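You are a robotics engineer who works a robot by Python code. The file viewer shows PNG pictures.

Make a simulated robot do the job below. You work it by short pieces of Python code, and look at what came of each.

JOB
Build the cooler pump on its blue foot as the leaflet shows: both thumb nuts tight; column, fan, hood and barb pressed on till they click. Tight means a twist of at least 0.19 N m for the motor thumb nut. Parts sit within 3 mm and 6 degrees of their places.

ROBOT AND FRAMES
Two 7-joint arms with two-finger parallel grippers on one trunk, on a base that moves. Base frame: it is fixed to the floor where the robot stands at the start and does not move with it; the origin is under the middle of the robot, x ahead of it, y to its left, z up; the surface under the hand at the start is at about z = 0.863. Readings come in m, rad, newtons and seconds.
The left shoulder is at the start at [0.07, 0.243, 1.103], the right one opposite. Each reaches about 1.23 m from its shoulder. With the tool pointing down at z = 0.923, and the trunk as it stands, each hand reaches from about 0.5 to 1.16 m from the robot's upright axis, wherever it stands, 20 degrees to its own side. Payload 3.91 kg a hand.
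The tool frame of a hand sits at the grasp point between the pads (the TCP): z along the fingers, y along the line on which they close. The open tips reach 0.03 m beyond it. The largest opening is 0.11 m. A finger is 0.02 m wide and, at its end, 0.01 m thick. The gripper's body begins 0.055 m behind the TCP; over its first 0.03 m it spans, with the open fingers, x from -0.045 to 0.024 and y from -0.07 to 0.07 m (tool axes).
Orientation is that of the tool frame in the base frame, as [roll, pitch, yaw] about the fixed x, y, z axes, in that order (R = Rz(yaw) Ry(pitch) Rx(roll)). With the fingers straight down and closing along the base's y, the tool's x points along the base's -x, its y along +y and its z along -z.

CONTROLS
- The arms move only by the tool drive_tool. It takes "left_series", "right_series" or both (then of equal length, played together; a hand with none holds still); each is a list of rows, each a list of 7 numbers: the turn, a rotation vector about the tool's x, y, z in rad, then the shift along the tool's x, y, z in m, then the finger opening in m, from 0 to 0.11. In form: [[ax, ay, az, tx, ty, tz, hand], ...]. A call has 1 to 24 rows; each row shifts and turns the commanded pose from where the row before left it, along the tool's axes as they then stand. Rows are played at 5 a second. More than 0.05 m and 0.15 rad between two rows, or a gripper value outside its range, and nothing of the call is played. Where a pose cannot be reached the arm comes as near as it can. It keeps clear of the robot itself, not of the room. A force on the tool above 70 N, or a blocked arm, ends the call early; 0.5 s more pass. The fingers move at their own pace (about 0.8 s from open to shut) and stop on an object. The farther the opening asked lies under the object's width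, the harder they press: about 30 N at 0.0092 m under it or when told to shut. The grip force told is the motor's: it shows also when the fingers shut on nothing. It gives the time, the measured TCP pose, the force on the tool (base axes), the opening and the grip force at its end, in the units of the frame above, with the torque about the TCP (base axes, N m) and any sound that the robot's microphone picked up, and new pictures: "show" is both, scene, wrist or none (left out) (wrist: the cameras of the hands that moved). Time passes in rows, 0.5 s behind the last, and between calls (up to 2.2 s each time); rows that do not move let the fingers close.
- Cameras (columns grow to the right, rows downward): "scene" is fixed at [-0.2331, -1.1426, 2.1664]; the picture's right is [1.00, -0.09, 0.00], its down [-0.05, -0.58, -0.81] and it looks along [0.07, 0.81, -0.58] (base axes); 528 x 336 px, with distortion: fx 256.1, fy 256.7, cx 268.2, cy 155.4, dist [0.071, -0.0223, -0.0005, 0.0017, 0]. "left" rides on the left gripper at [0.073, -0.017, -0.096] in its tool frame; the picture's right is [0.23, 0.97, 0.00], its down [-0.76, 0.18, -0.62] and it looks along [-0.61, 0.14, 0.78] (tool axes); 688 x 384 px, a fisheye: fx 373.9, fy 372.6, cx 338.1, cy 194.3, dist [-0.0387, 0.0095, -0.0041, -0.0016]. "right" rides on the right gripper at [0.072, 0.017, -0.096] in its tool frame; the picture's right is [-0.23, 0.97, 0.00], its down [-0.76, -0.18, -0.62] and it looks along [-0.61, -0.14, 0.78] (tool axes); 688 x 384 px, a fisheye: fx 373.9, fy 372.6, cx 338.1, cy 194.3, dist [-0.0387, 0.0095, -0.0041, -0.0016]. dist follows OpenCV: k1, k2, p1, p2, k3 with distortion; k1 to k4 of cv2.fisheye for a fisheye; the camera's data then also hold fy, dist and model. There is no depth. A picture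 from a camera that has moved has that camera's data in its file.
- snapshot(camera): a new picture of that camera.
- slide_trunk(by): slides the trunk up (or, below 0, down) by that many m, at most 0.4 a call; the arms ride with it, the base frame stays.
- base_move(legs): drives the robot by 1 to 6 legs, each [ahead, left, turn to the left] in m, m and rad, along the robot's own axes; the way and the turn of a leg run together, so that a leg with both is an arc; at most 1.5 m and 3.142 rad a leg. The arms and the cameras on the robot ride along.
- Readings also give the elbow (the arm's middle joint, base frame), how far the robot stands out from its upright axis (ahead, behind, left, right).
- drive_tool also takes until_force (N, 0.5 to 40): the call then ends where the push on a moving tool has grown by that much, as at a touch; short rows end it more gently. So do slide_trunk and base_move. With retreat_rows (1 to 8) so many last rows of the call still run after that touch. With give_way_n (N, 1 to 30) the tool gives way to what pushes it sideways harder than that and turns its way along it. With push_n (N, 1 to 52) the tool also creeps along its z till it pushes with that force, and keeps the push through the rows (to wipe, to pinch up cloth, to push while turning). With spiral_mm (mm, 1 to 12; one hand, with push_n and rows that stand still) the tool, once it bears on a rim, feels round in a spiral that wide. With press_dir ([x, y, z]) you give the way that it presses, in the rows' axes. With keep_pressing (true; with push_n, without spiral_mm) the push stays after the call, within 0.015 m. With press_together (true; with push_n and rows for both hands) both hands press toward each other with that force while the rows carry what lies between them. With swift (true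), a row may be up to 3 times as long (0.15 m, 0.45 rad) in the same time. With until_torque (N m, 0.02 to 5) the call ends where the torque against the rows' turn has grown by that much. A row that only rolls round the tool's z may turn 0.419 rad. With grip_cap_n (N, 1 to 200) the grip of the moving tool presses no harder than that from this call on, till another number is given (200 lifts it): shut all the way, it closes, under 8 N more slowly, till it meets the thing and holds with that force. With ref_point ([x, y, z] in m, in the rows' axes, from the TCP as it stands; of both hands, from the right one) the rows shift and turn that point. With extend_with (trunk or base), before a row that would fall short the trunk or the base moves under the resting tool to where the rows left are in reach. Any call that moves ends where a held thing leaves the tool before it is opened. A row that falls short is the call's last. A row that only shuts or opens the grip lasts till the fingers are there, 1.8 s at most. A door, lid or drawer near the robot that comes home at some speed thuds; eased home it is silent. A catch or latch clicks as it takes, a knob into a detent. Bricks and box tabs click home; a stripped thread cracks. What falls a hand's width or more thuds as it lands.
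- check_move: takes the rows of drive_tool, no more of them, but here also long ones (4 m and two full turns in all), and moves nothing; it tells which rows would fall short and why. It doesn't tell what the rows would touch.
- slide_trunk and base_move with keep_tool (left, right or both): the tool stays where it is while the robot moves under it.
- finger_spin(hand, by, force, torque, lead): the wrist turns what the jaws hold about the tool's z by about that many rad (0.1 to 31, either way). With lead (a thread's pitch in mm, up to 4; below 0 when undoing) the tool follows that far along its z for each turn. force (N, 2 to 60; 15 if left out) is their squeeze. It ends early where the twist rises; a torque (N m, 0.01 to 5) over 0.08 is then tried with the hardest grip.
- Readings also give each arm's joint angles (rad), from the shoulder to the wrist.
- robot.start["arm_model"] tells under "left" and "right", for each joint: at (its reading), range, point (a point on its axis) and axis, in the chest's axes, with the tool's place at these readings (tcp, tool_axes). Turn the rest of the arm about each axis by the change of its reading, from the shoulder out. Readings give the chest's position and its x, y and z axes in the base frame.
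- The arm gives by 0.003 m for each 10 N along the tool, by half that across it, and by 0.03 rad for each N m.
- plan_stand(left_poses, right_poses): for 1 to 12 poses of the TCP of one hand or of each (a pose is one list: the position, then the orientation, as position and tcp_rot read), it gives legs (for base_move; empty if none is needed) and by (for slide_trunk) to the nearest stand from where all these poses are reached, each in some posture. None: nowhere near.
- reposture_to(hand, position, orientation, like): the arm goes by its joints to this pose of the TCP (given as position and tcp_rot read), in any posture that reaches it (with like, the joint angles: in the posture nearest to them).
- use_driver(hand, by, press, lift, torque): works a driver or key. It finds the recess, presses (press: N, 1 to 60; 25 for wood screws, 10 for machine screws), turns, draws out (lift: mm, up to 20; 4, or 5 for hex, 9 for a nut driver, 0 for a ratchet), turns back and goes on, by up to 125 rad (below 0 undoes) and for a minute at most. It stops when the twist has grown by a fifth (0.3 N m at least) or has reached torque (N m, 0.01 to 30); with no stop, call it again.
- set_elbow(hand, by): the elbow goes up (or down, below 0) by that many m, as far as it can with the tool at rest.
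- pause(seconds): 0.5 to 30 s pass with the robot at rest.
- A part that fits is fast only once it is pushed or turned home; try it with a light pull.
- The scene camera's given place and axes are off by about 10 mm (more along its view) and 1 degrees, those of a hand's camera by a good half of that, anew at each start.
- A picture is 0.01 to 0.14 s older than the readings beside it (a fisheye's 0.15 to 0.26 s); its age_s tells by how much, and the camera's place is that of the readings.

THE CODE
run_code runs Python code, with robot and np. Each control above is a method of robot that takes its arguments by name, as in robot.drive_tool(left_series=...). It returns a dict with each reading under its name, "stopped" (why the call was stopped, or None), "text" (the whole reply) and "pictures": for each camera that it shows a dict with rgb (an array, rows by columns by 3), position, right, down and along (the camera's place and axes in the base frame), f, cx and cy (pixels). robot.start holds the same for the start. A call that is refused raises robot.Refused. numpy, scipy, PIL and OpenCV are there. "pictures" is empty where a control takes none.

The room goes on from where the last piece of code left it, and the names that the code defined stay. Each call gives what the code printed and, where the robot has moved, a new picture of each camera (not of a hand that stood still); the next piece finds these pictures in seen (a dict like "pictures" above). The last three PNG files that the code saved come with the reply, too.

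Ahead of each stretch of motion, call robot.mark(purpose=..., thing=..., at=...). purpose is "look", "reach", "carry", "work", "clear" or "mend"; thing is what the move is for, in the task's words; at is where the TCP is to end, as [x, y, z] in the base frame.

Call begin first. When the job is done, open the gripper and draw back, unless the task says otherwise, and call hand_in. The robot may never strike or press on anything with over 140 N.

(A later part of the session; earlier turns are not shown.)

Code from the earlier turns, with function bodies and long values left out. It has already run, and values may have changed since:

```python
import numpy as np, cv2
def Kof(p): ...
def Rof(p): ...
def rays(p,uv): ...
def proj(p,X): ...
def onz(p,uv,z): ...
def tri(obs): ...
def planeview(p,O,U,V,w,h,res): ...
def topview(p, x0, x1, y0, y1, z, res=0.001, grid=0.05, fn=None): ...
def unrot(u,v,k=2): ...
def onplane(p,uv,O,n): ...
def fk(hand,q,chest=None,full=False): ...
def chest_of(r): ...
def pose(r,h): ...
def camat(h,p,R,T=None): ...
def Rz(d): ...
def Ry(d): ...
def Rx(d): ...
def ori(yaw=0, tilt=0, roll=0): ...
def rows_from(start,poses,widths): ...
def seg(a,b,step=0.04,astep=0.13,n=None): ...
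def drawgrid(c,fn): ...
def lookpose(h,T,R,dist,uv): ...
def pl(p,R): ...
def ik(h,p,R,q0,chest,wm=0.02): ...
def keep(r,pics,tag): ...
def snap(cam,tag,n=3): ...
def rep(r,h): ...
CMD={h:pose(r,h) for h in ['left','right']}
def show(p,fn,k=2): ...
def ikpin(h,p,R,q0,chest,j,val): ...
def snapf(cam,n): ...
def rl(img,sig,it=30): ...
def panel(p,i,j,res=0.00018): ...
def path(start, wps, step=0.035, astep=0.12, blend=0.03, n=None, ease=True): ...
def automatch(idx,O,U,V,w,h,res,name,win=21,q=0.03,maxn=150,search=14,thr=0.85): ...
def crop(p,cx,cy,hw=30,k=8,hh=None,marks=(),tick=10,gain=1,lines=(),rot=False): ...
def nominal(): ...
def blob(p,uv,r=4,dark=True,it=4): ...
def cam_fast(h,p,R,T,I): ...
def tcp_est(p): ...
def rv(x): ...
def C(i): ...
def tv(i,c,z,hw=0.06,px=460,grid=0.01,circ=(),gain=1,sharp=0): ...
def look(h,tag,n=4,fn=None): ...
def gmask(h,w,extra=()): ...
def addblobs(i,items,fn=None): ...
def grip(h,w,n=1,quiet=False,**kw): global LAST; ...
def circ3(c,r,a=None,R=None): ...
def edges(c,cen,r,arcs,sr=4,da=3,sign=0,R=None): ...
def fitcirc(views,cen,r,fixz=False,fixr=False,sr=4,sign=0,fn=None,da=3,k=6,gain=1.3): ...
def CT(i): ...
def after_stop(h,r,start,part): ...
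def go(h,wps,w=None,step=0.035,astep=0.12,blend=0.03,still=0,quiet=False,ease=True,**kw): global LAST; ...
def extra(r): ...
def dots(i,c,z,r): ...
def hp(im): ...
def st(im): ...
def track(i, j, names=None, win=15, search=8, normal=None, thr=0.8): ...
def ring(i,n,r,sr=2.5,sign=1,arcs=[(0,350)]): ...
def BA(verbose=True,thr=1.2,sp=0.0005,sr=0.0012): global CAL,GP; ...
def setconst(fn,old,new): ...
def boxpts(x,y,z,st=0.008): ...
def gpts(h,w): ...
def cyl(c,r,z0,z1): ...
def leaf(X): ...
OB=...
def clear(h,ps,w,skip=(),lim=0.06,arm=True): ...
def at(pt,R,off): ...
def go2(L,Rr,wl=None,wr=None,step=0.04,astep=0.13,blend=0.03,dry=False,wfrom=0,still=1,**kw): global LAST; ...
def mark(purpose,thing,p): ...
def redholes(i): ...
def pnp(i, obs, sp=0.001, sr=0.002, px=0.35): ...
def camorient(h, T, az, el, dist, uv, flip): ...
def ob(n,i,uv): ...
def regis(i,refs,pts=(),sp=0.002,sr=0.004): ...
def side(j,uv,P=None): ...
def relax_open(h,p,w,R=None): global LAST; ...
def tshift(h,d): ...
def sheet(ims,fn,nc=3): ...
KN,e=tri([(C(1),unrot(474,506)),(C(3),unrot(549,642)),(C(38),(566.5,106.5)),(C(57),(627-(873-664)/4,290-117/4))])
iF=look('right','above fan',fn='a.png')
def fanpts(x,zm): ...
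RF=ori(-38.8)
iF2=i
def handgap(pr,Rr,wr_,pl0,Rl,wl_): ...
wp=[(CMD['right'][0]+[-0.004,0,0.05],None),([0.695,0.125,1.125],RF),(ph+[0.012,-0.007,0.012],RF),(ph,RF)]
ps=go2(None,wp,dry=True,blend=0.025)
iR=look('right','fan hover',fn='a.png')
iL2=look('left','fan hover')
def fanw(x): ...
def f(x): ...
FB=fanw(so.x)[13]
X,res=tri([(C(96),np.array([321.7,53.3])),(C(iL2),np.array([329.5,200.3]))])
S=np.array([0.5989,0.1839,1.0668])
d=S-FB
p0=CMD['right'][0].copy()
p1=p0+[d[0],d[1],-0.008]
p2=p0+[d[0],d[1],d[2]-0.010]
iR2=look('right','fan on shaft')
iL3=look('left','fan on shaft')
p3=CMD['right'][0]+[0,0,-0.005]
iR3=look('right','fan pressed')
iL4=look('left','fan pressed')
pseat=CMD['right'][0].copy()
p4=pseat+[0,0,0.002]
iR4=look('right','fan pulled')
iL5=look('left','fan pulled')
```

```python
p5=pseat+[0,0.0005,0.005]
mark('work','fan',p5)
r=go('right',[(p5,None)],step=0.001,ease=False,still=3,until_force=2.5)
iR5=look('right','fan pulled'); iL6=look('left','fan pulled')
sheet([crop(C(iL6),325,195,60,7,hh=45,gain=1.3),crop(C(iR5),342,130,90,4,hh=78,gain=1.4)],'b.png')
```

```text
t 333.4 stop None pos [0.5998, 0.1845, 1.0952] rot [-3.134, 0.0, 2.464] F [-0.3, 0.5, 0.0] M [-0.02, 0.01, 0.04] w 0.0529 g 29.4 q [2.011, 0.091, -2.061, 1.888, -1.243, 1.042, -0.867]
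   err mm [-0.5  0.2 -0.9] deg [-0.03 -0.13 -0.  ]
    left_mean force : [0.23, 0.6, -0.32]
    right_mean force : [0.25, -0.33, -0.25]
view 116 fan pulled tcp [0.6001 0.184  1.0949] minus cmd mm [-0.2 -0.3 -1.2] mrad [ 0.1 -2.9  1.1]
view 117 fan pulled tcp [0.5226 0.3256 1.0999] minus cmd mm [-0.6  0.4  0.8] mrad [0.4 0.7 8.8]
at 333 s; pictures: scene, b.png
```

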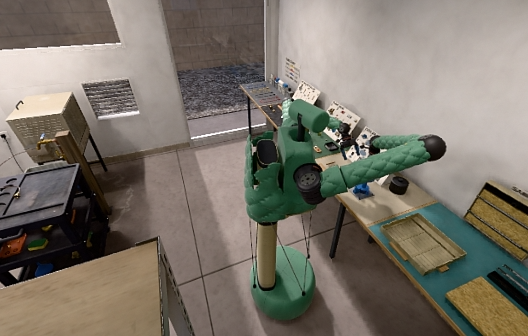

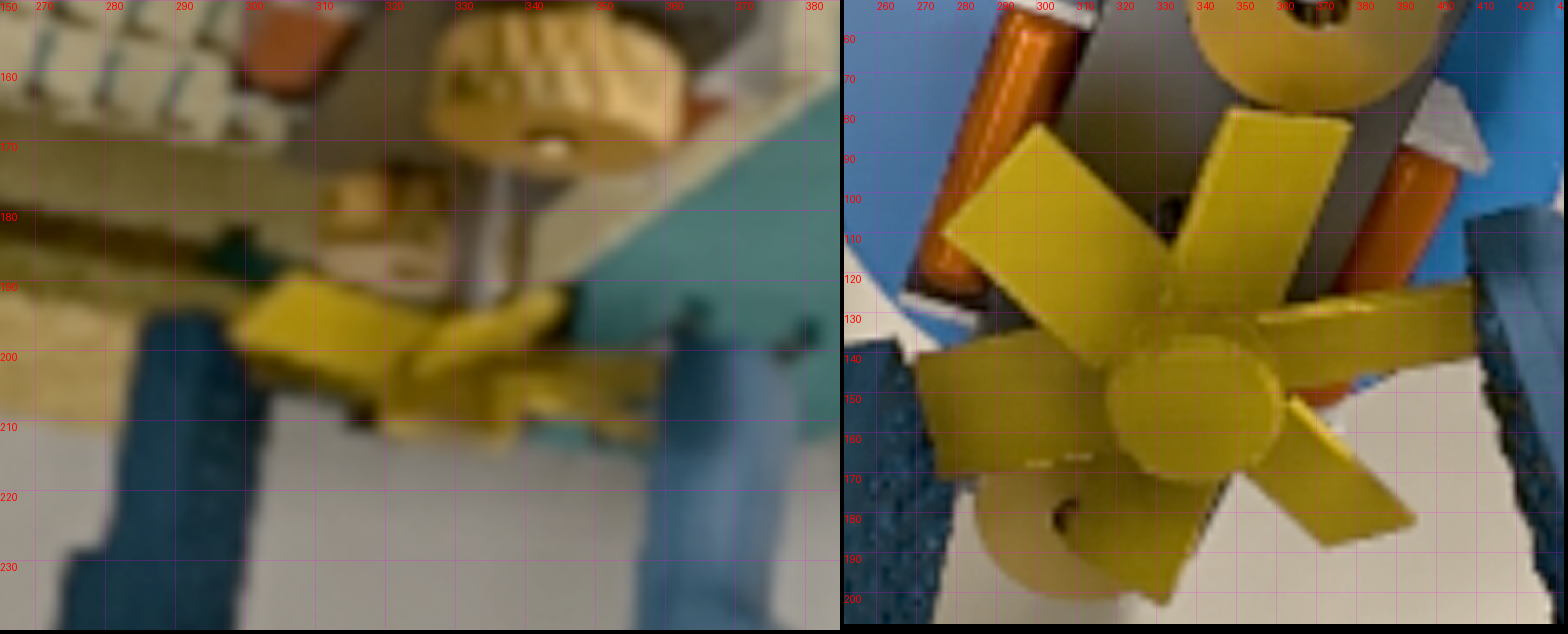

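```python
r=robot.pause(seconds=4); print(r['text'])
```

```text
time_s: 337.4
left_position: [0.5236, 0.3261, 1.0999]
left_tcp_rot: [3.142, 0.674, 1.943]
left_ft_force: [0.3, -0.3, -0.5]
left_mean force: [0.06, 0.11, -0.04]
left_torque: [0.0, 0.02, -0.01]
left_width: 0.1102
left_grip_force: 0.1
left_joint angles: [0.888, 1.548, -1.04, 2.403, 1.723, -0.853, -0.459]
left_elbow: [0.1159, 0.7832, 1.3046]
right_position: [0.5998, 0.1845, 1.0952]
right_tcp_rot: [-3.134, 0.0, 2.464]
right_ft_force: [0.2, 0.0, -1.3]
right_mean force: [-0.25, -0.14, -0.5]
right_torque: [0.01, 0.02, 0.03]
right_width: 0.0529
right_grip_force: 28.9
right_joint angles: [2.011, 0.091, -2.061, 1.888, -1.243, 1.042, -0.867]
right_elbow: [0.565, -0.2599, 1.5324]
trunk travel left (down, up): [-0.763, 0.177]
robot x, y, heading: [-0.0015, -0.0028, -0.001]
stands out: [0.681, 0.27, 0.873, 0.341]
chest position: [0.0099, 0.0061, 1.3173]
chest axes: [[1.0, 0.0, -0.0076], [0.0, 1.0, -0.0047], [0.0076, 0.0047, 1.0]]
at 337 s; pictures: scene
```

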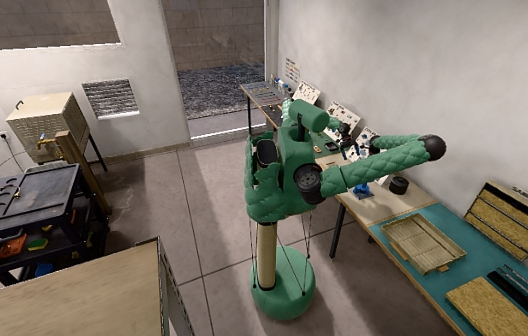

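```python
p6=pseat+[-0.0005,0,-0.0015]
mark('work','fan',p6)
r=go('right',[(p6,None)],step=0.0017,ease=False,still=2)
iL7=look('left','fan reseated')
sheet([crop(C(iL4),325,195,60,7,hh=45,gain=1.3),crop(C(iL7),325,195,60,7,hh=45,gain=1.3)],'b.png')
# hood position from the views so far
for j in (iR,iL2,iF): print(j,proj(C(j),KN))
sheet([crop(C(j),*proj(C(j),KN-[0,0,0.04])[0],70,6,marks=proj(C(j),KN),gain=2,lines=[proj(C(j),circ3(KN,0.013)),proj(C(j),circ3([KN[0],KN[1],0.863],0.0555))]) for j in (iR,iL2)],'a.png')
```

```text
t 338.7 stop None pos [0.6008, 0.1841, 1.0901] rot [-3.134, 0.0, 2.466] F [-0.1, -0.2, 3.0] M [-0.02, 0.02, -0.01] w 0.0529 g 29.4 q [2.005, 0.089, -2.065, 1.888, -1.25, 1.038, -0.866]
   err mm [1.  0.3 0.5] deg [-0.03 -0.13  0.11]
    left_mean force : [0.33, -0.27, -0.2]
    right_mean force : [-0.35, -0.06, 3.03]
view 118 fan reseated tcp [0.5225 0.3256 1.0999] minus cmd mm [-0.7  0.4  0.7] mrad [0.4 0.7 8.9]
108 [[528.7408 228.5054]]
109 [[503.171  168.5728]]
104 [[731.4518  68.185 ]]
at 339 s; pictures: scene, right, b.png, a.png
```

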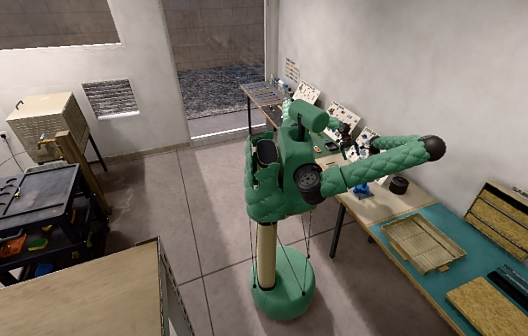

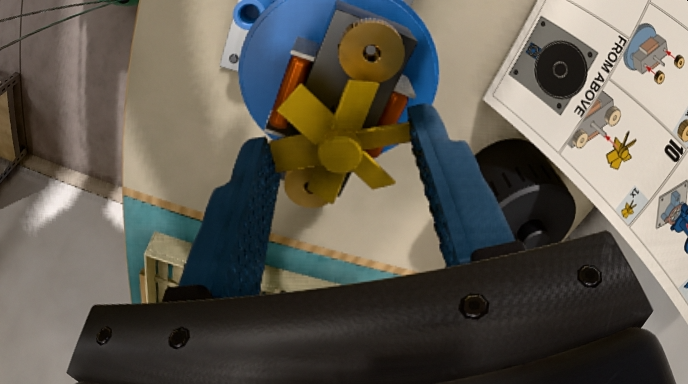

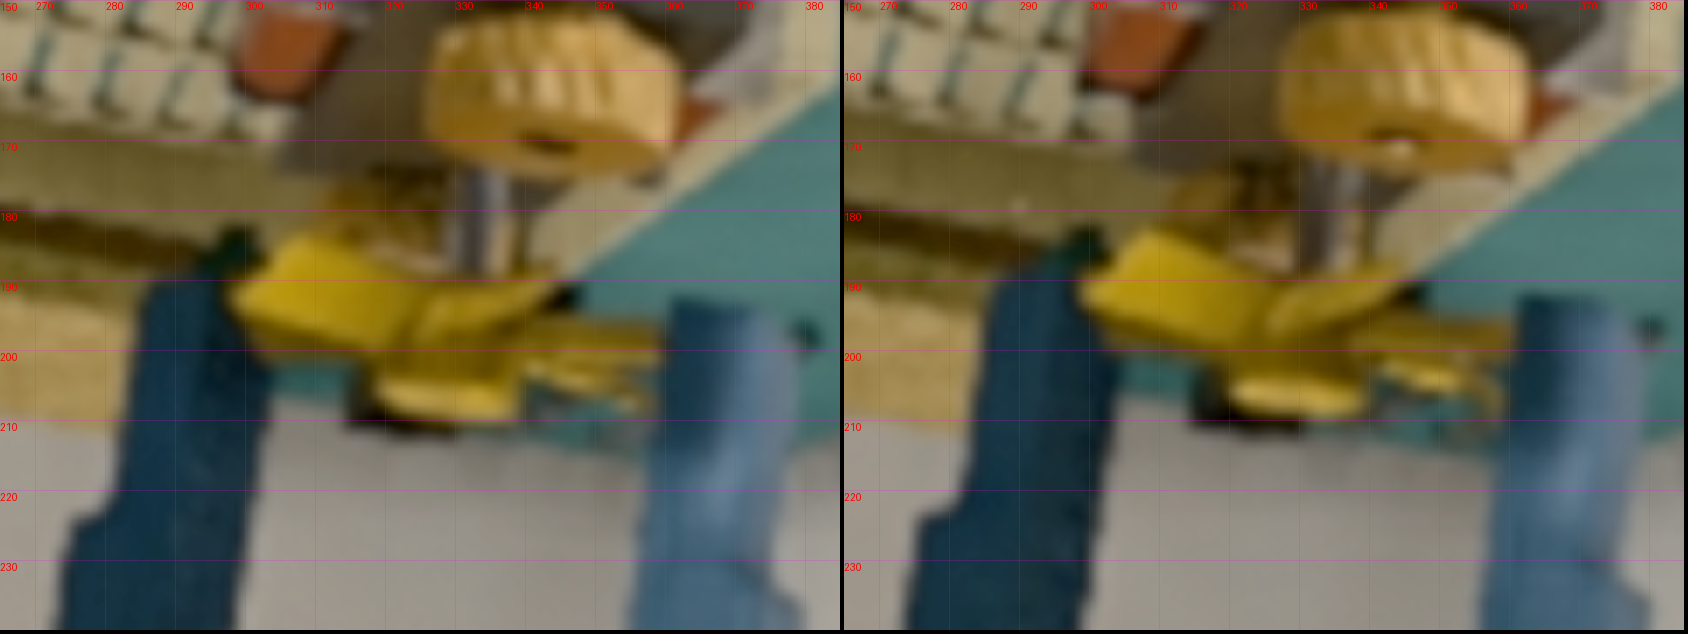

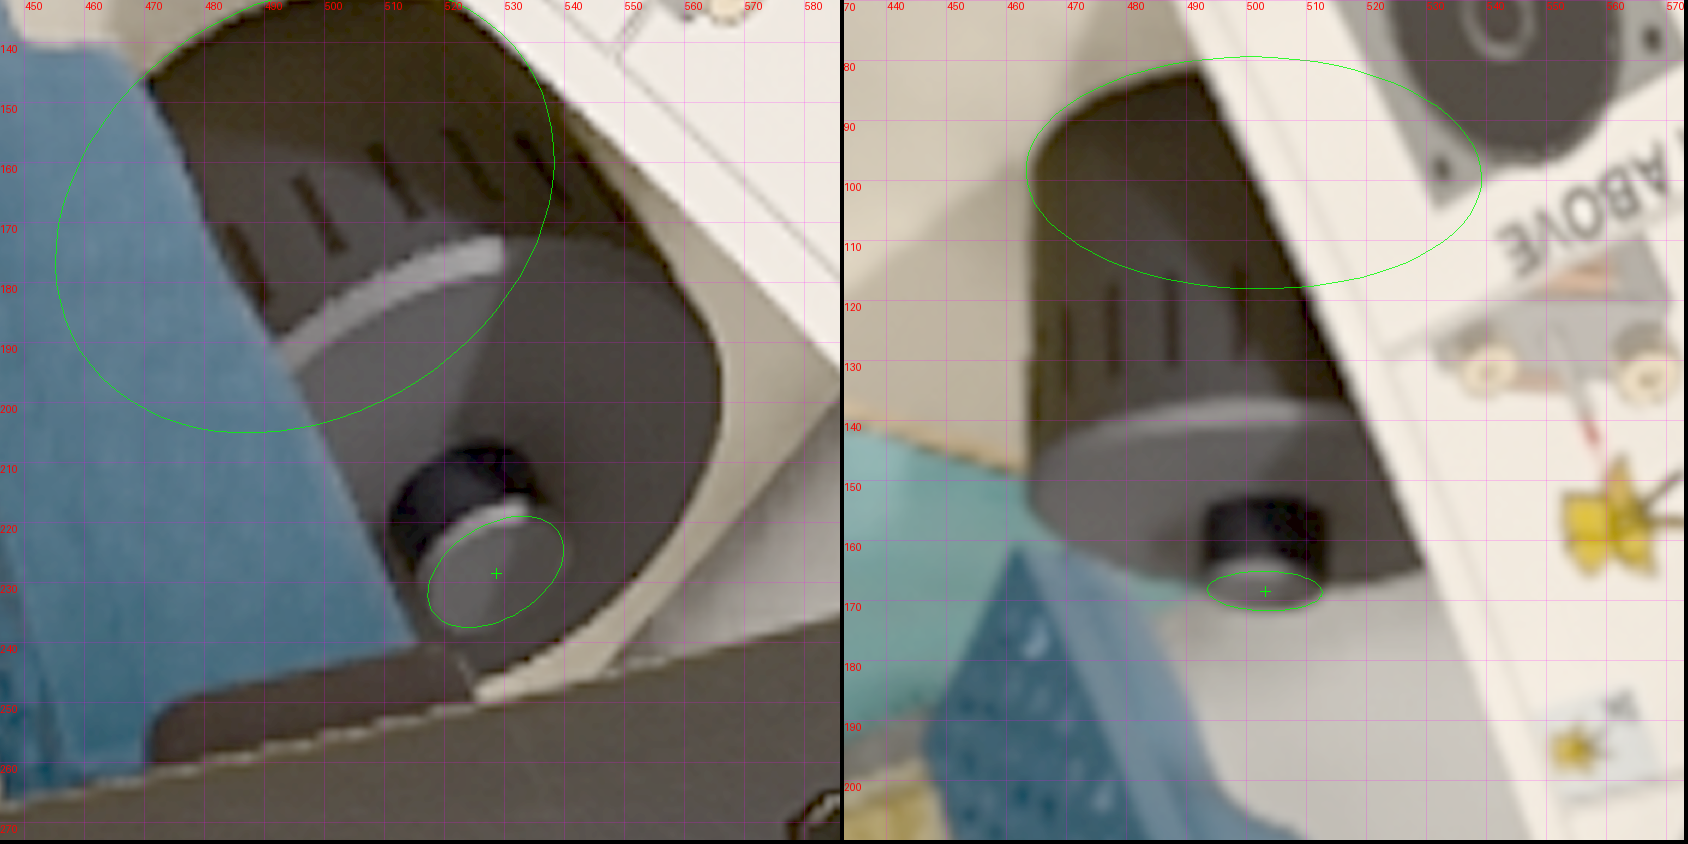

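```python
X,res=tri([(C(iR),np.array([527.6,227.3])),(C(iL2),np.array([503.3,167.5]))]); print(X,res)
xh=fitcirc([(iR,[(100,200)]),(iL2,[(120,230)]),(iF,[(170,330)]),(iF2,[(200,330)])],[X[0],X[1],0.9455],0.054,sr=3,fn='a.png',gain=2.2)
pk=np.array([X[0],X[1],0.986]); RH=RF
p0=CMD['right'][0]
wp=[(p0+[0.003,0,0.032],None),([0.74,0.155,1.10],RH),(pk+[-0.006,-0.006,0.04],RH),(pk,RH)]
ps=go2(None,wp,dry=True,blend=0.02); clear('right',ps['right'],0.064,arm=True); print(len(ps['right']))
```

```text
[0.8504 0.172  0.9626] [[0.4, 0.2], [-0.2, -0.2]]
Traceback (most recent call last):
  File "code123", line 2, in <module>
    xh=fitcirc([(iR,[(100,200)]),(iL2,[(120,230)]),(iF,[(170,330)]),(iF2,[(200,330)])],[X[0],X[1],0.9455],0.054,sr=3,fn='a.png',gain=2.2)
  File "code22", line 31, in fitcirc
    L=proj(c,circ3(x[:3],x[3])); hw=int(np.ptp(L,axis=0).max()/2+10); ims.append(crop(c,*L.mean(0),hw,max(2,int(230/hw)),lines=[L],gain=gain,rot=True))
                                                                                 ~~~~^^^^^^^^^^^^^^^^^^^^^^^^^^^^^^^^^^^^^^^^^^^^^^^^^^^^^^^^^^^^^^^^^
  File "code13", line 6, in crop
    if gain!=1: im=(255*(im/255.)**(1/gain)).astype(np.uint8)
                         ~~^~~~~
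numpy._core._exceptions._ArrayMemoryError: Unable to allocate 23.3 GiB for an array with shape (32300, 32300, 3) and data type float64
at 339 s; pictures: none, as the robot has not moved
```

```python
KN=X.copy()
def hl(c,K): return [proj(c,circ3(K,0.0135)),proj(c,circ3([K[0],K[1],K[2]-0.016],0.0135)),proj(c,circ3([K[0],K[1],K[2]-0.016],0.052)),proj(c,circ3([K[0],K[1],K[2]-0.0996],0.0555))]
sheet([crop(C(j),*proj(C(j),KN-[0,0,0.04])[0],70,5,gain=2,lines=hl(C(j),KN)) for j in (iR,iL2)]+[crop(C(iF),560,105,128,3,hh=105,gain=2.2,lines=hl(C(iF),KN))],'a.png')
pk=np.array([KN[0],KN[1],0.986]); RH=RF
p0=CMD['right'][0]
wp=[(p0+[0.003,0,0.032],None),([0.74,0.155,1.10],RH),(pk+[-0.006,-0.006,0.04],RH),(pk,RH)]
ps=go2(None,wp,dry=True,blend=0.02); clear('right',ps['right'],0.064,arm=True); print(len(ps['right']))
```

```text
every row is in reach
right clearances {('fingers', 'shaft'): (0.0266, 0.06), ('fingers', 'nut1'): (0.0293, 0.0), ('fingers', 'pumpmotor'): (0.0256, 0.0), ('fingers', 'leaflet'): (0.0378, 0.75), ('fingers', 'knob'): (0.0159, 0.89), ('body', 'leaflet'): (0.0165, 0.94), ('fingers', 'hood'): (0.007, 0.94), ('camera', 'leaflet'): (0.046, 0.94)} q end [ 1.49  0.1  -1.74  1.23 -1.58  1.38 -1.33]
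11
at 339 s; pictures: scene, a.png
```

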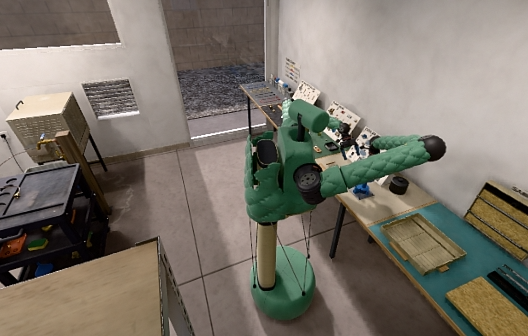

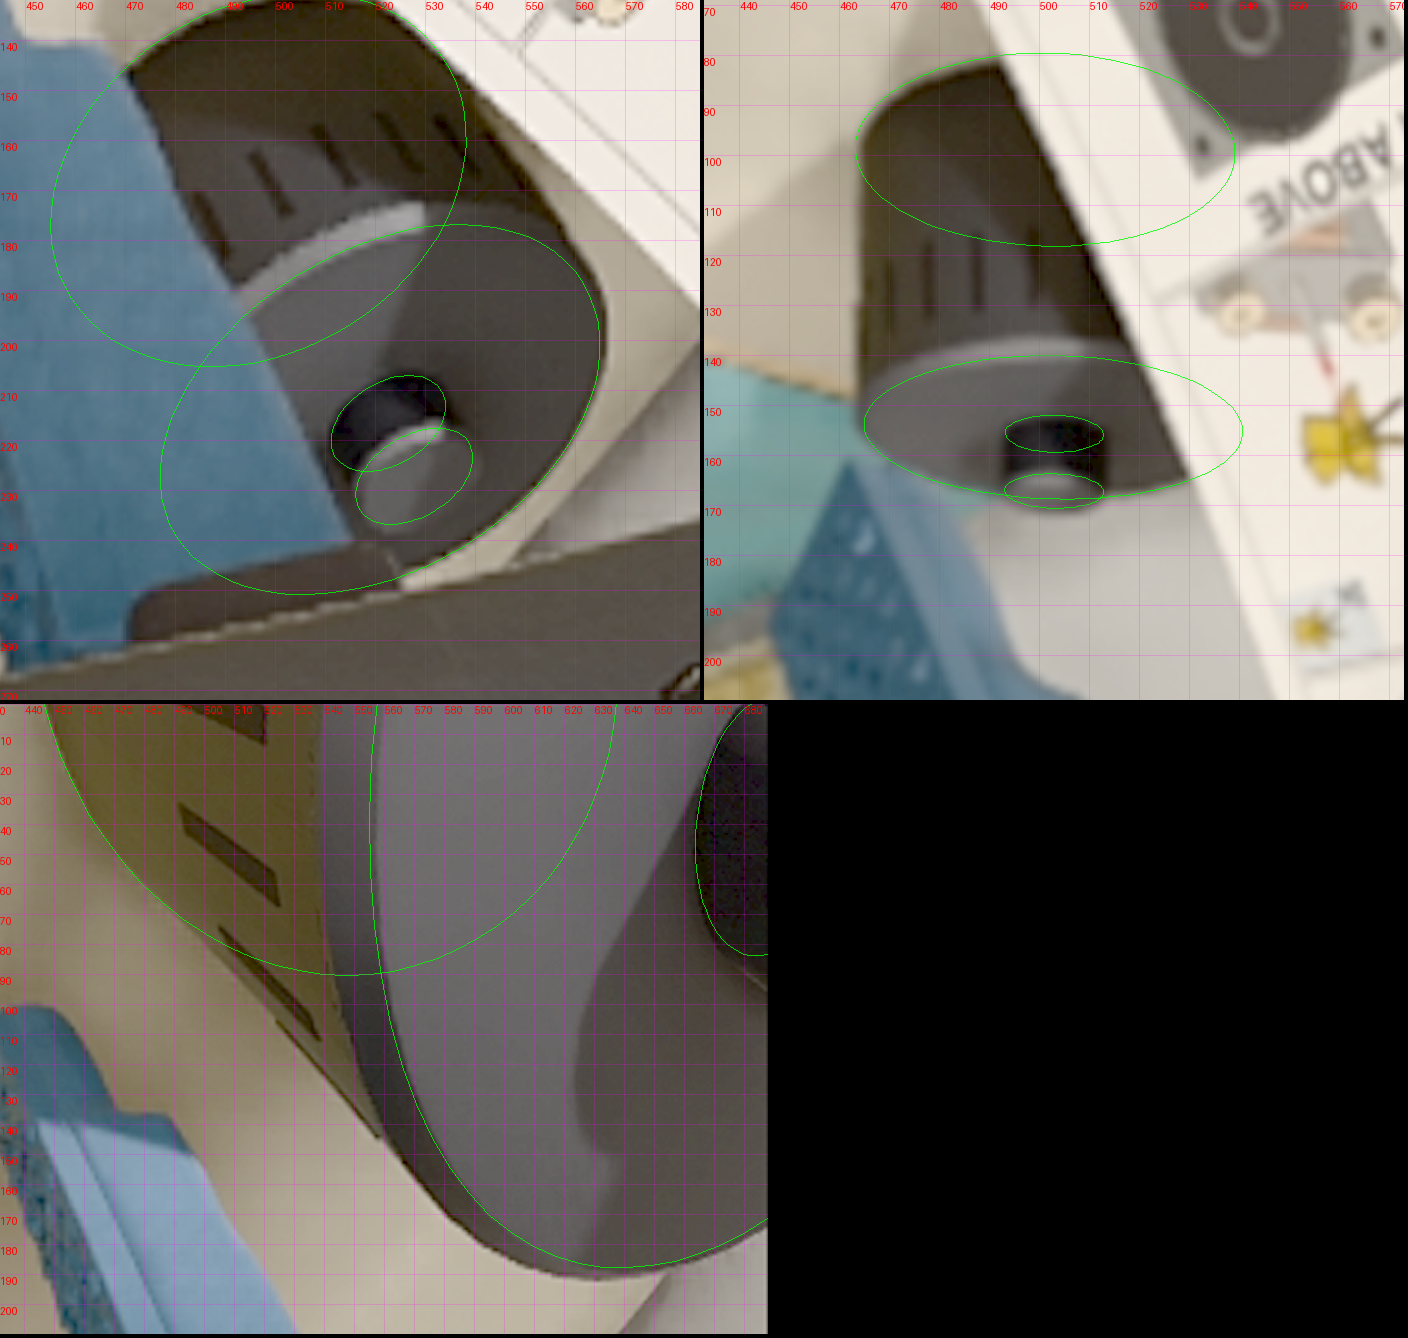

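```python
for y in (-65,-55,-48,-39,-30,-20):
    print(y,end=' '); clear('right',[(pk+[0,0,0.04],ori(y)),(pk-[0,0,0.008],ori(y))],0.05,arm=False,skip=('hood','knob'))
```

```text
-65 right clearances {('fingers', 'leaflet'): (0.059, 0.0), ('body', 'leaflet'): (0.0293, 0.67), ('camera', 'leaflet'): (0.009, 0.83)} q end [ 2.    0.09 -2.06  1.89 -1.25  1.04 -0.87]
-55 right clearances {('fingers', 'leaflet'): (0.0517, 0.0), ('body', 'leaflet'): (0.0234, 0.83), ('camera', 'leaflet'): (0.0214, 0.83)} q end [ 2.    0.09 -2.06  1.89 -1.25  1.04 -0.87]
-48 right clearances {('fingers', 'leaflet'): (0.047, 0.0), ('body', 'leaflet'): (0.0218, 0.83), ('camera', 'leaflet'): (0.0303, 0.83)} q end [ 2.    0.09 -2.06  1.89 -1.25  1.04 -0.87]
-39 right clearances {('fingers', 'leaflet'): (0.0416, 0.0), ('body', 'leaflet'): (0.0161, 0.0), ('camera', 'leaflet'): (0.0417, 0.83)} q end [ 2.    0.09 -2.06  1.89 -1.25  1.04 -0.87]
-30 right clearances {('fingers', 'leaflet'): (0.037, 0.0), ('body', 'leaflet'): (0.0098, 0.83), ('camera', 'leaflet'): (0.0527, 0.83)} q end [ 2.    0.09 -2.06  1.89 -1.25  1.04 -0.87]
-20 right clearances {('fingers', 'leaflet'): (0.033, 0.5), ('body', 'leaflet'): (0.0046, 0.83)} q end [ 2.    0.09 -2.06  1.89 -1.25  1.04 -0.87]
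at 339 s; pictures: none, as the robot has not moved
```

```python
RH=ori(-47)
mark('clear','fan',CMD['right'][0]+[0,0,0.001])
r=relax_open('right',CMD['right'][0]+[-0.0005,0,0.001],0.066)
p0=CMD['right'][0]; pk=np.array([KN[0]+0.0005,KN[1]-0.0005,0.987])
wp=[(p0+[0.003,0,0.032],None),([0.74,0.150,1.10],RH),(pk+[-0.006,-0.008,0.04],RH),(pk,RH)]
mark('reach','hood',pk)
r=go('right',wp,step=0.035,blend=0.02,still=2)
iH=look('right','over hood',fn='a.png'); iL8=look('left','fan done')
sheet([crop(C(iL8),335,150,75,6,hh=75,gain=1.3,rot=True),crop(C(iL8),500,170,75,6,hh=75,gain=1.5,rot=True)],'b.png')
```

```text
t 339.4 stop None pos [0.5994, 0.1824, 1.0909] rot [-3.133, 0.0, 2.466] F [0.0, -0.4, -0.3] M [-0.02, -0.02, -0.01] w 0.0659 g 0.1 q [2.005, 0.091, -2.065, 1.89, -1.248, 1.038, -0.866]
t 342.1 stop None pos [0.8494, 0.1722, 0.9851] rot [3.14, 0.002, 2.328] F [-0.4, 0.5, 0.5] M [0.0, 0.01, 0.04] w 0.0659 g 0.1 q [1.745, 0.024, -2.129, 1.269, -1.213, 1.103, -1.216]
   err mm [-1.5  0.7 -1.9] deg [-0.02 -0.14  0.38]
    left_mean force : [0.13, 0.34, -0.37]
    right_mean force : [0.29, 0.43, -0.16]
view 119 over hood tcp [0.8502 0.1721 0.9855] minus cmd mm [-0.8  0.6 -1.5] mrad [ 0.2 -1.2  6.6]
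view 120 fan done tcp [0.5222 0.3252 1.1002] minus cmd mm [-1.  0.  1.] mrad [0.6 0.5 7.7]
at 342 s; pictures: scene, right, a.png, b.png
```

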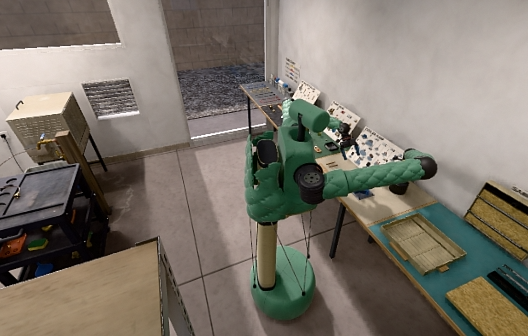

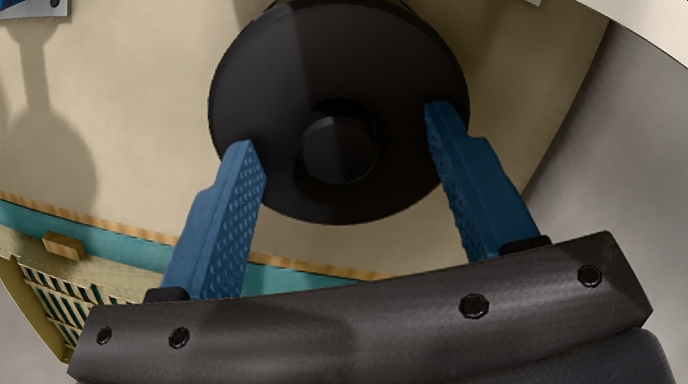

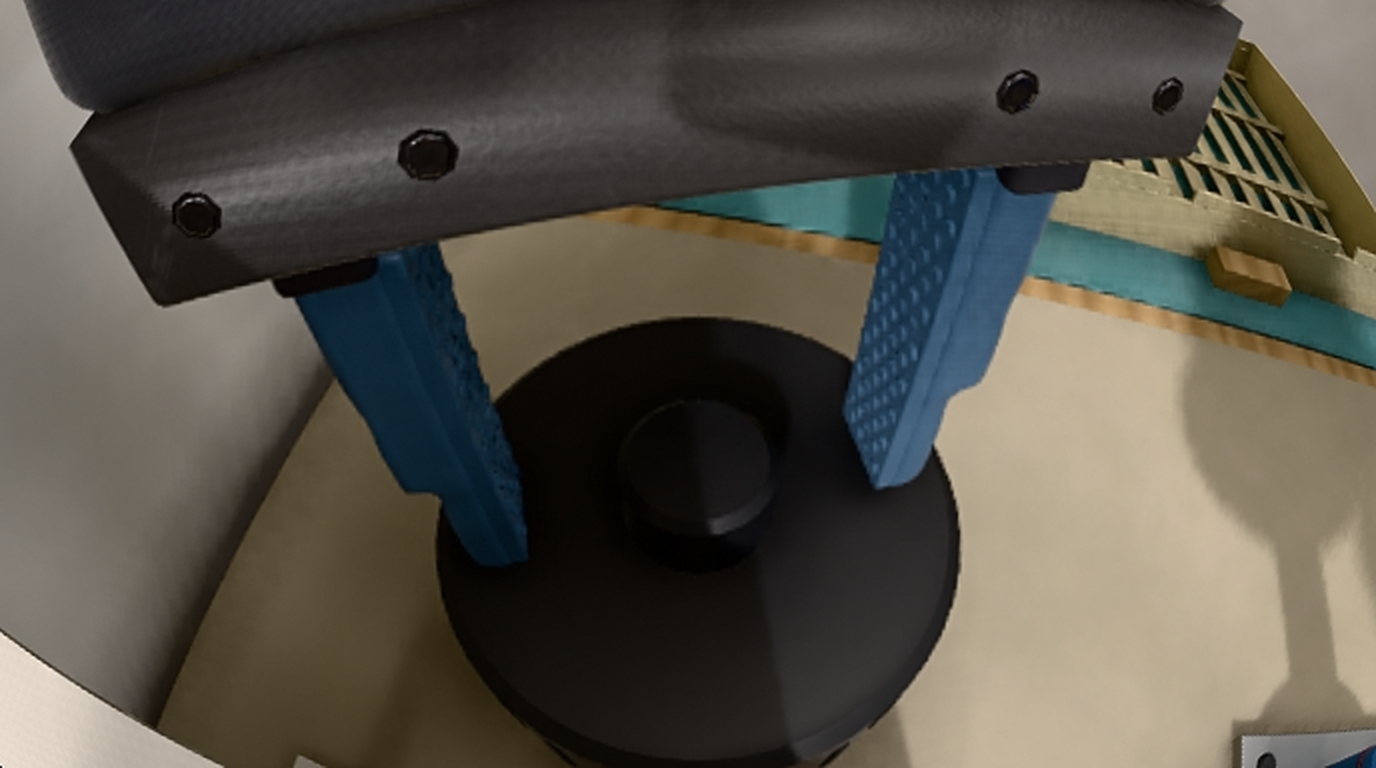

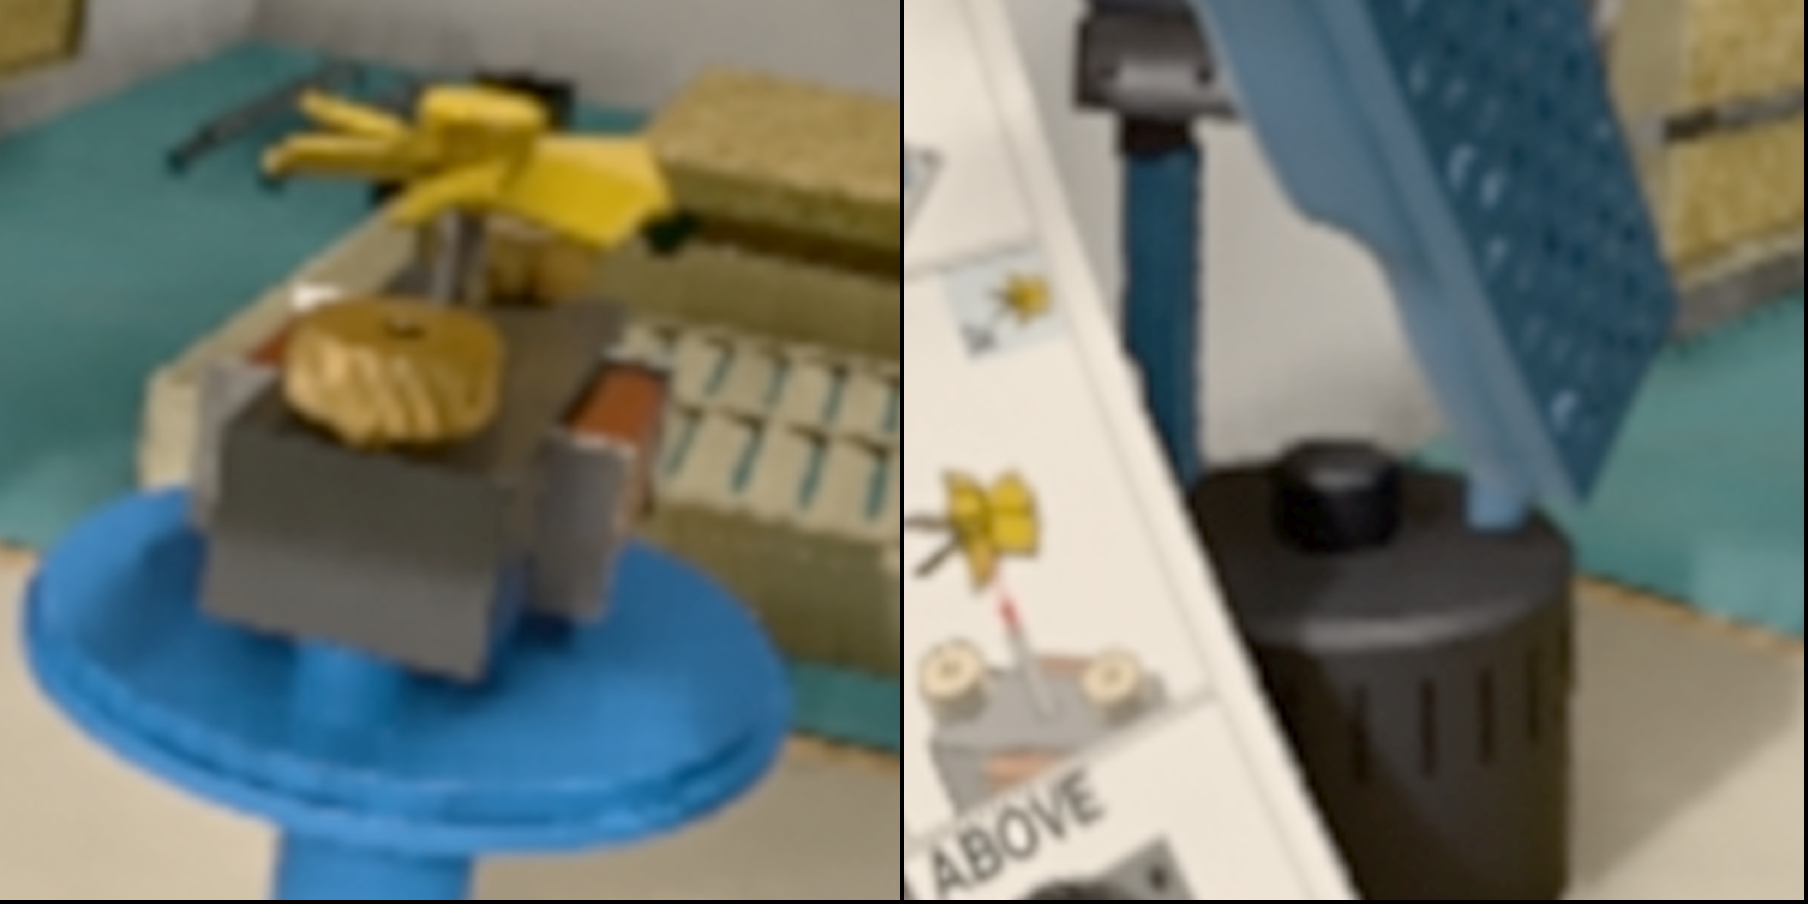

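```python
c=C(iH)
sheet([crop(c,340,115,140,5,hh=115,gain=2.4,lines=hl(c,KN)[:3]+[proj(c,circ3(KN-[0,0,0.02],0.0555))])],'a.png')
x1=fitcirc([(iH,[(60,200)])],[KN[0],KN[1],0.9466],0.014,fixz=True,sr=3)
x2=fitcirc([(iH,[(-100,10)])],[KN[0],KN[1],0.9466],0.0525,fixz=True,fixr=True,sr=3)
```

```text
circle [0.85   0.171  0.9466 0.0152] n [47] rms px 0.39
circle [0.8511 0.1708 0.9466 0.0525] n [37] rms px 0.57
at 342 s; pictures: a.png
```

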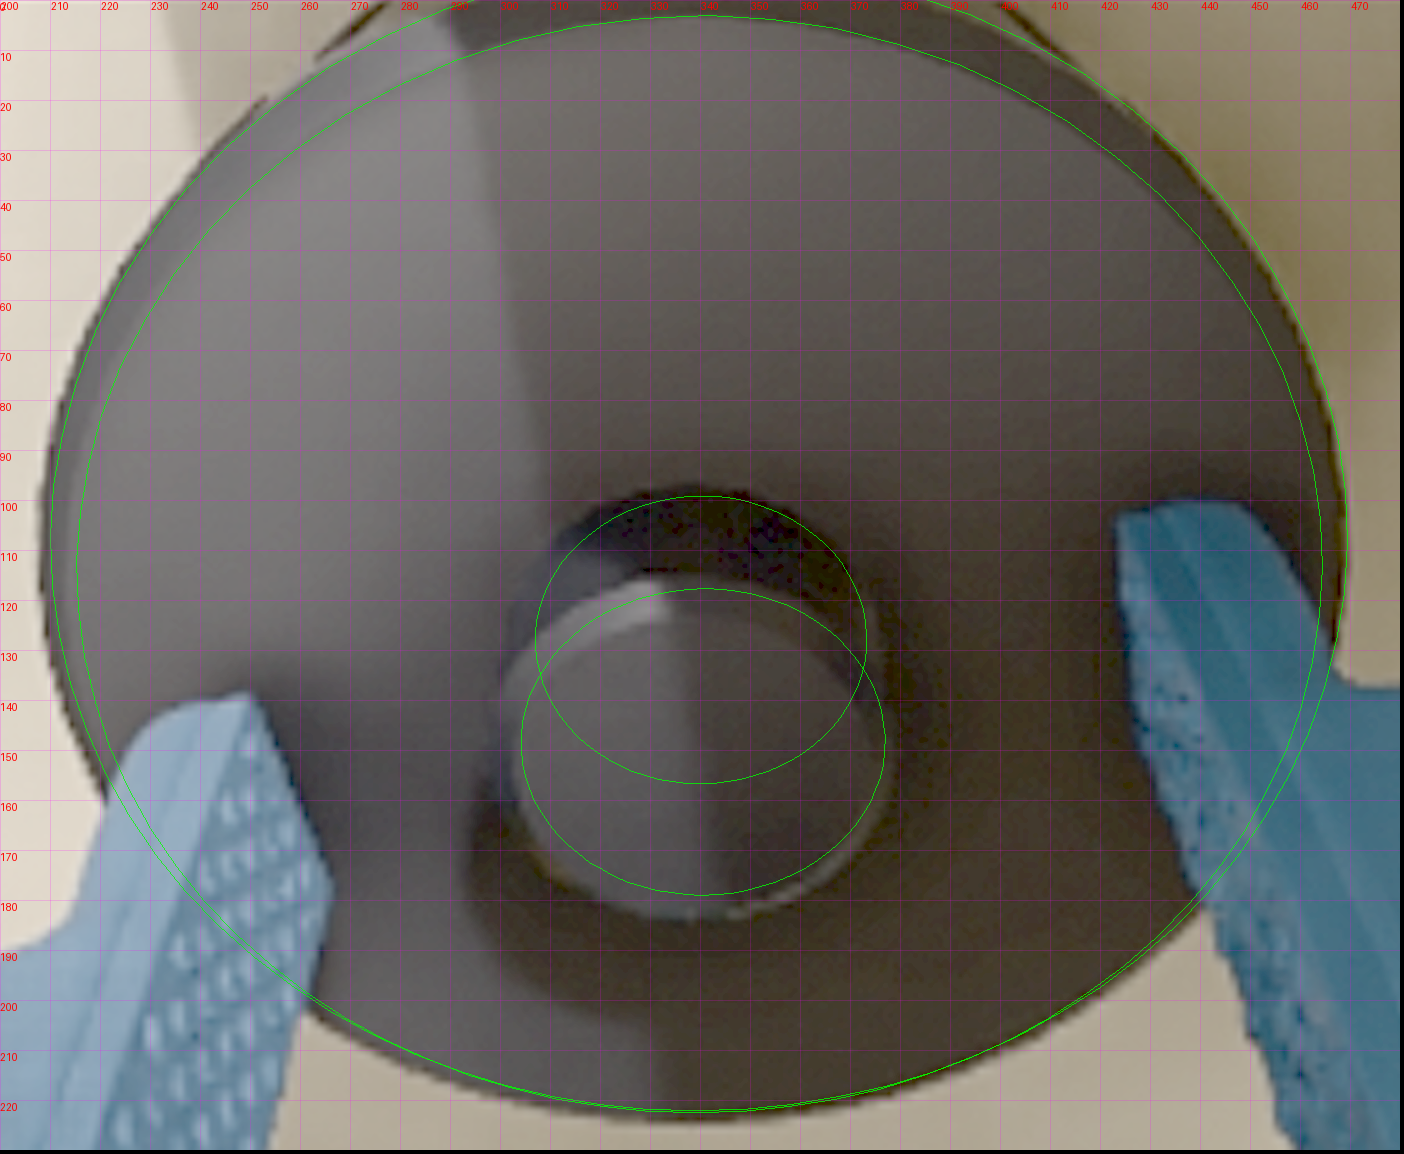

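```python
p=CMD['right'][0]+[0,-0.0007,-0.006]
mark('reach','hood',p)
r=go('right',[(p,None)],w=0.040,step=0.003,ease=False,until_force=4)
if not r['stopped']:
    r=grip('right',0.0,grip_cap_n=200)
iH2=look('right','hood gripped',fn='a.png')
```

```text
t 343.1 stop None pos [0.85, 0.1701, 0.9797] rot [-3.14, 0.001, 2.32] F [0.1, 0.4, 0.6] M [-0.01, 0.0, -0.03] w 0.0399 g 0.0 q [1.738, 0.024, -2.131, 1.265, -1.215, 1.1, -1.21]
   err mm [-0.9 -0.7 -1.3] deg [-0.1   0.03 -0.07]
t 343.7 stop None pos [0.8502, 0.1703, 0.9799] rot [-3.139, 0.001, 2.32] F [0.2, -0.1, -0.8] M [-0.03, -0.02, -0.01] w 0.029 g 29.9 q [1.738, 0.023, -2.131, 1.264, -1.215, 1.101, -1.211]
    left_mean force : [-0.25, 0.04, -0.35]
    right_mean force : [0.31, 0.15, -0.12]
view 121 hood gripped tcp [0.8503 0.1701 0.9798] minus cmd mm [-0.6 -0.7 -1.2] mrad [-1.8  1.5 -2. ]
at 344 s; pictures: scene, right, a.png
```

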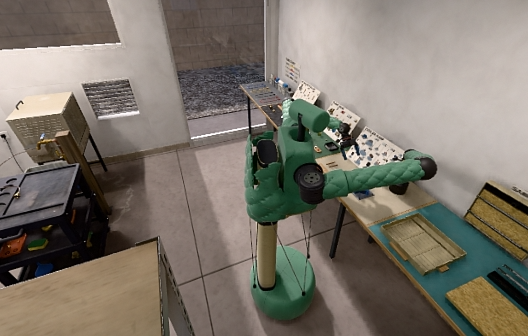

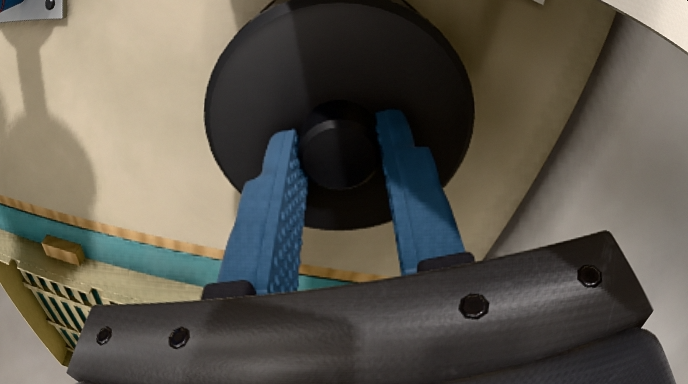

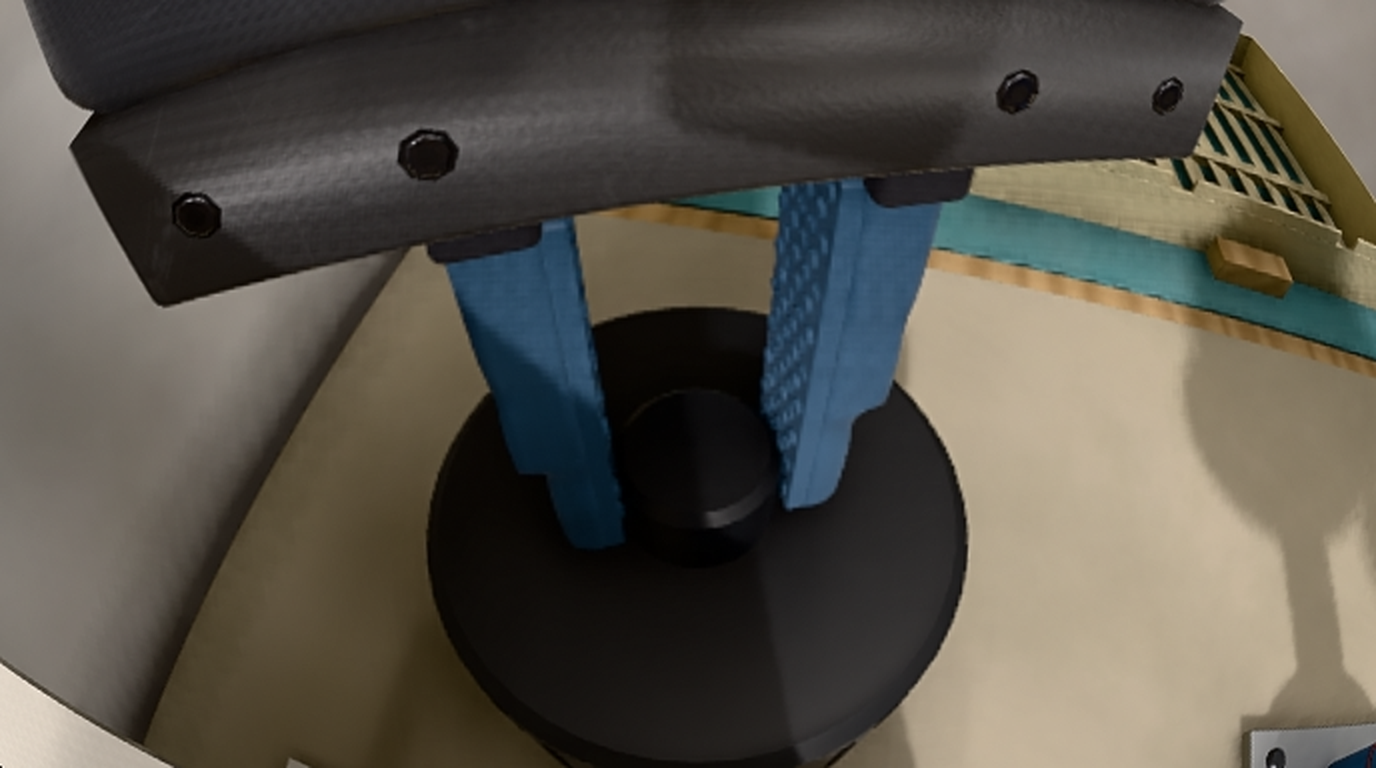

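```python
HB=0.1169
OB.pop('hood',None); OB.pop('knob',None)
def fan_ob(X): return np.hypot(np.maximum(0,np.linalg.norm(X[:,:2]-[0.599,0.1833],axis=1)-0.028),np.maximum(0,X[:,2]-1.074))
OB['fan']=fan_ob
aa=np.linspace(0,2*np.pi,48); HP=np.vstack([np.c_[0.056*np.cos(aa),0.056*np.sin(aa),np.full(48,z)] for z in np.linspace(0.032,HB,8)])
ph=np.array([0.600,0.183,1.178]); p0=CMD['right'][0]
wp=[(p0+[-0.002,-0.006,0.04],None),([0.76,0.135,1.185],RH),([0.67,0.163,1.218],RH),(ph+[0.004,-0.001,0.036],RH),(ph,RH)]
ps=go2(None,wp,dry=True,blend=0.02,step=0.033)['right']; clear('right',ps,0.03,arm=True)
dense=[]; a=CMD['right']
for b_ in ps: dense+=seg(a,b_,0.005,0.05); a=b_
print({o:round(min(f(HP@R.T+p).min() for p,R in dense),4) for o,f in OB.items()},len(ps))
from scipy.spatial import cKDTree
LP=np.vstack(list(gpts('left',0.11).values()))@CMD['left'][1].T+CMD['left'][0]
print('to left hand',min(cKDTree(HP@RH.T+ph-[0,0,dz]).query(LP)[0].min() for dz in (-0.03,0,0.03,0.066)),[handgap(ph-[0,0,dz],RH,0.03,*CMD['left'],0.11).round(3) for dz in (-0.03,0,0.03,0.066)])
```

```text
every row is in reach
right clearances {('fingers', 'leaflet'): (0.0539, 0.0), ('body', 'leaflet'): (0.0266, 0.0), ('camera', 'leaflet'): (0.0419, 0.0)} q end [ 1.86  0.19 -1.77  1.87 -1.34  1.36 -0.7 ]
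{'table': np.float64(0.0049), 'leaflet': np.float64(0.0242), 'shaft': np.float64(0.0341), 'foot': np.float64(0.1437), 'pinL': np.float64(0.1553), 'pinR': np.float64(0.155), 'column': np.float64(0.0626), 'wall': np.float64(0.1084), 'barb': np.float64(0.2328), 'nut1': np.float64(0.0144), 'pumpmotor': np.float64(0.0125), 'fan': np.float64(0.021)} 16
to left hand 0.08119982333527652 [np.float64(0.13), np.float64(0.111), np.float64(0.092), np.float64(0.073)]
at 344 s; pictures: scene
```

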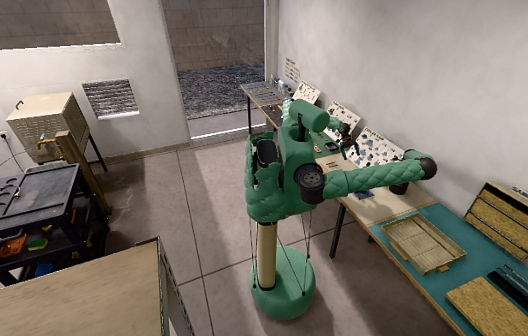

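```python
mark('carry','hood',ph)
r=go('right',wp,step=0.033,blend=0.02,still=2)
iH3=look('right','hood hover',fn='a.png'); iL9=look('left','hood hover',fn='b.png')
```

```text
t 347.6 stop None pos [0.6009, 0.1833, 1.177] rot [-3.139, 0.001, 2.32] F [-0.3, -0.2, -1.2] M [0.01, -0.02, -0.01] w 0.029 g 30.4 q [2.108, 0.124, -2.005, 1.888, -1.127, 1.103, -0.778]
   err mm [ 0.9  0.3 -1. ] deg [-0.14  0.07 -0.07]
    left_mean force : [-0.08, 0.07, 0.24]
    right_mean force : [-0.07, -0.08, -1.6]
view 122 hood hover tcp [0.6007 0.1825 1.1775] minus cmd mm [ 0.7 -0.5 -0.5] mrad [-2.1  1.6 -1.8]
view 123 hood hover tcp [0.5222 0.3264 1.0998] minus cmd mm [-1.   1.2  0.7] mrad [0.2 0.8 9.9]
at 348 s; pictures: scene, right, a.png, b.png
```

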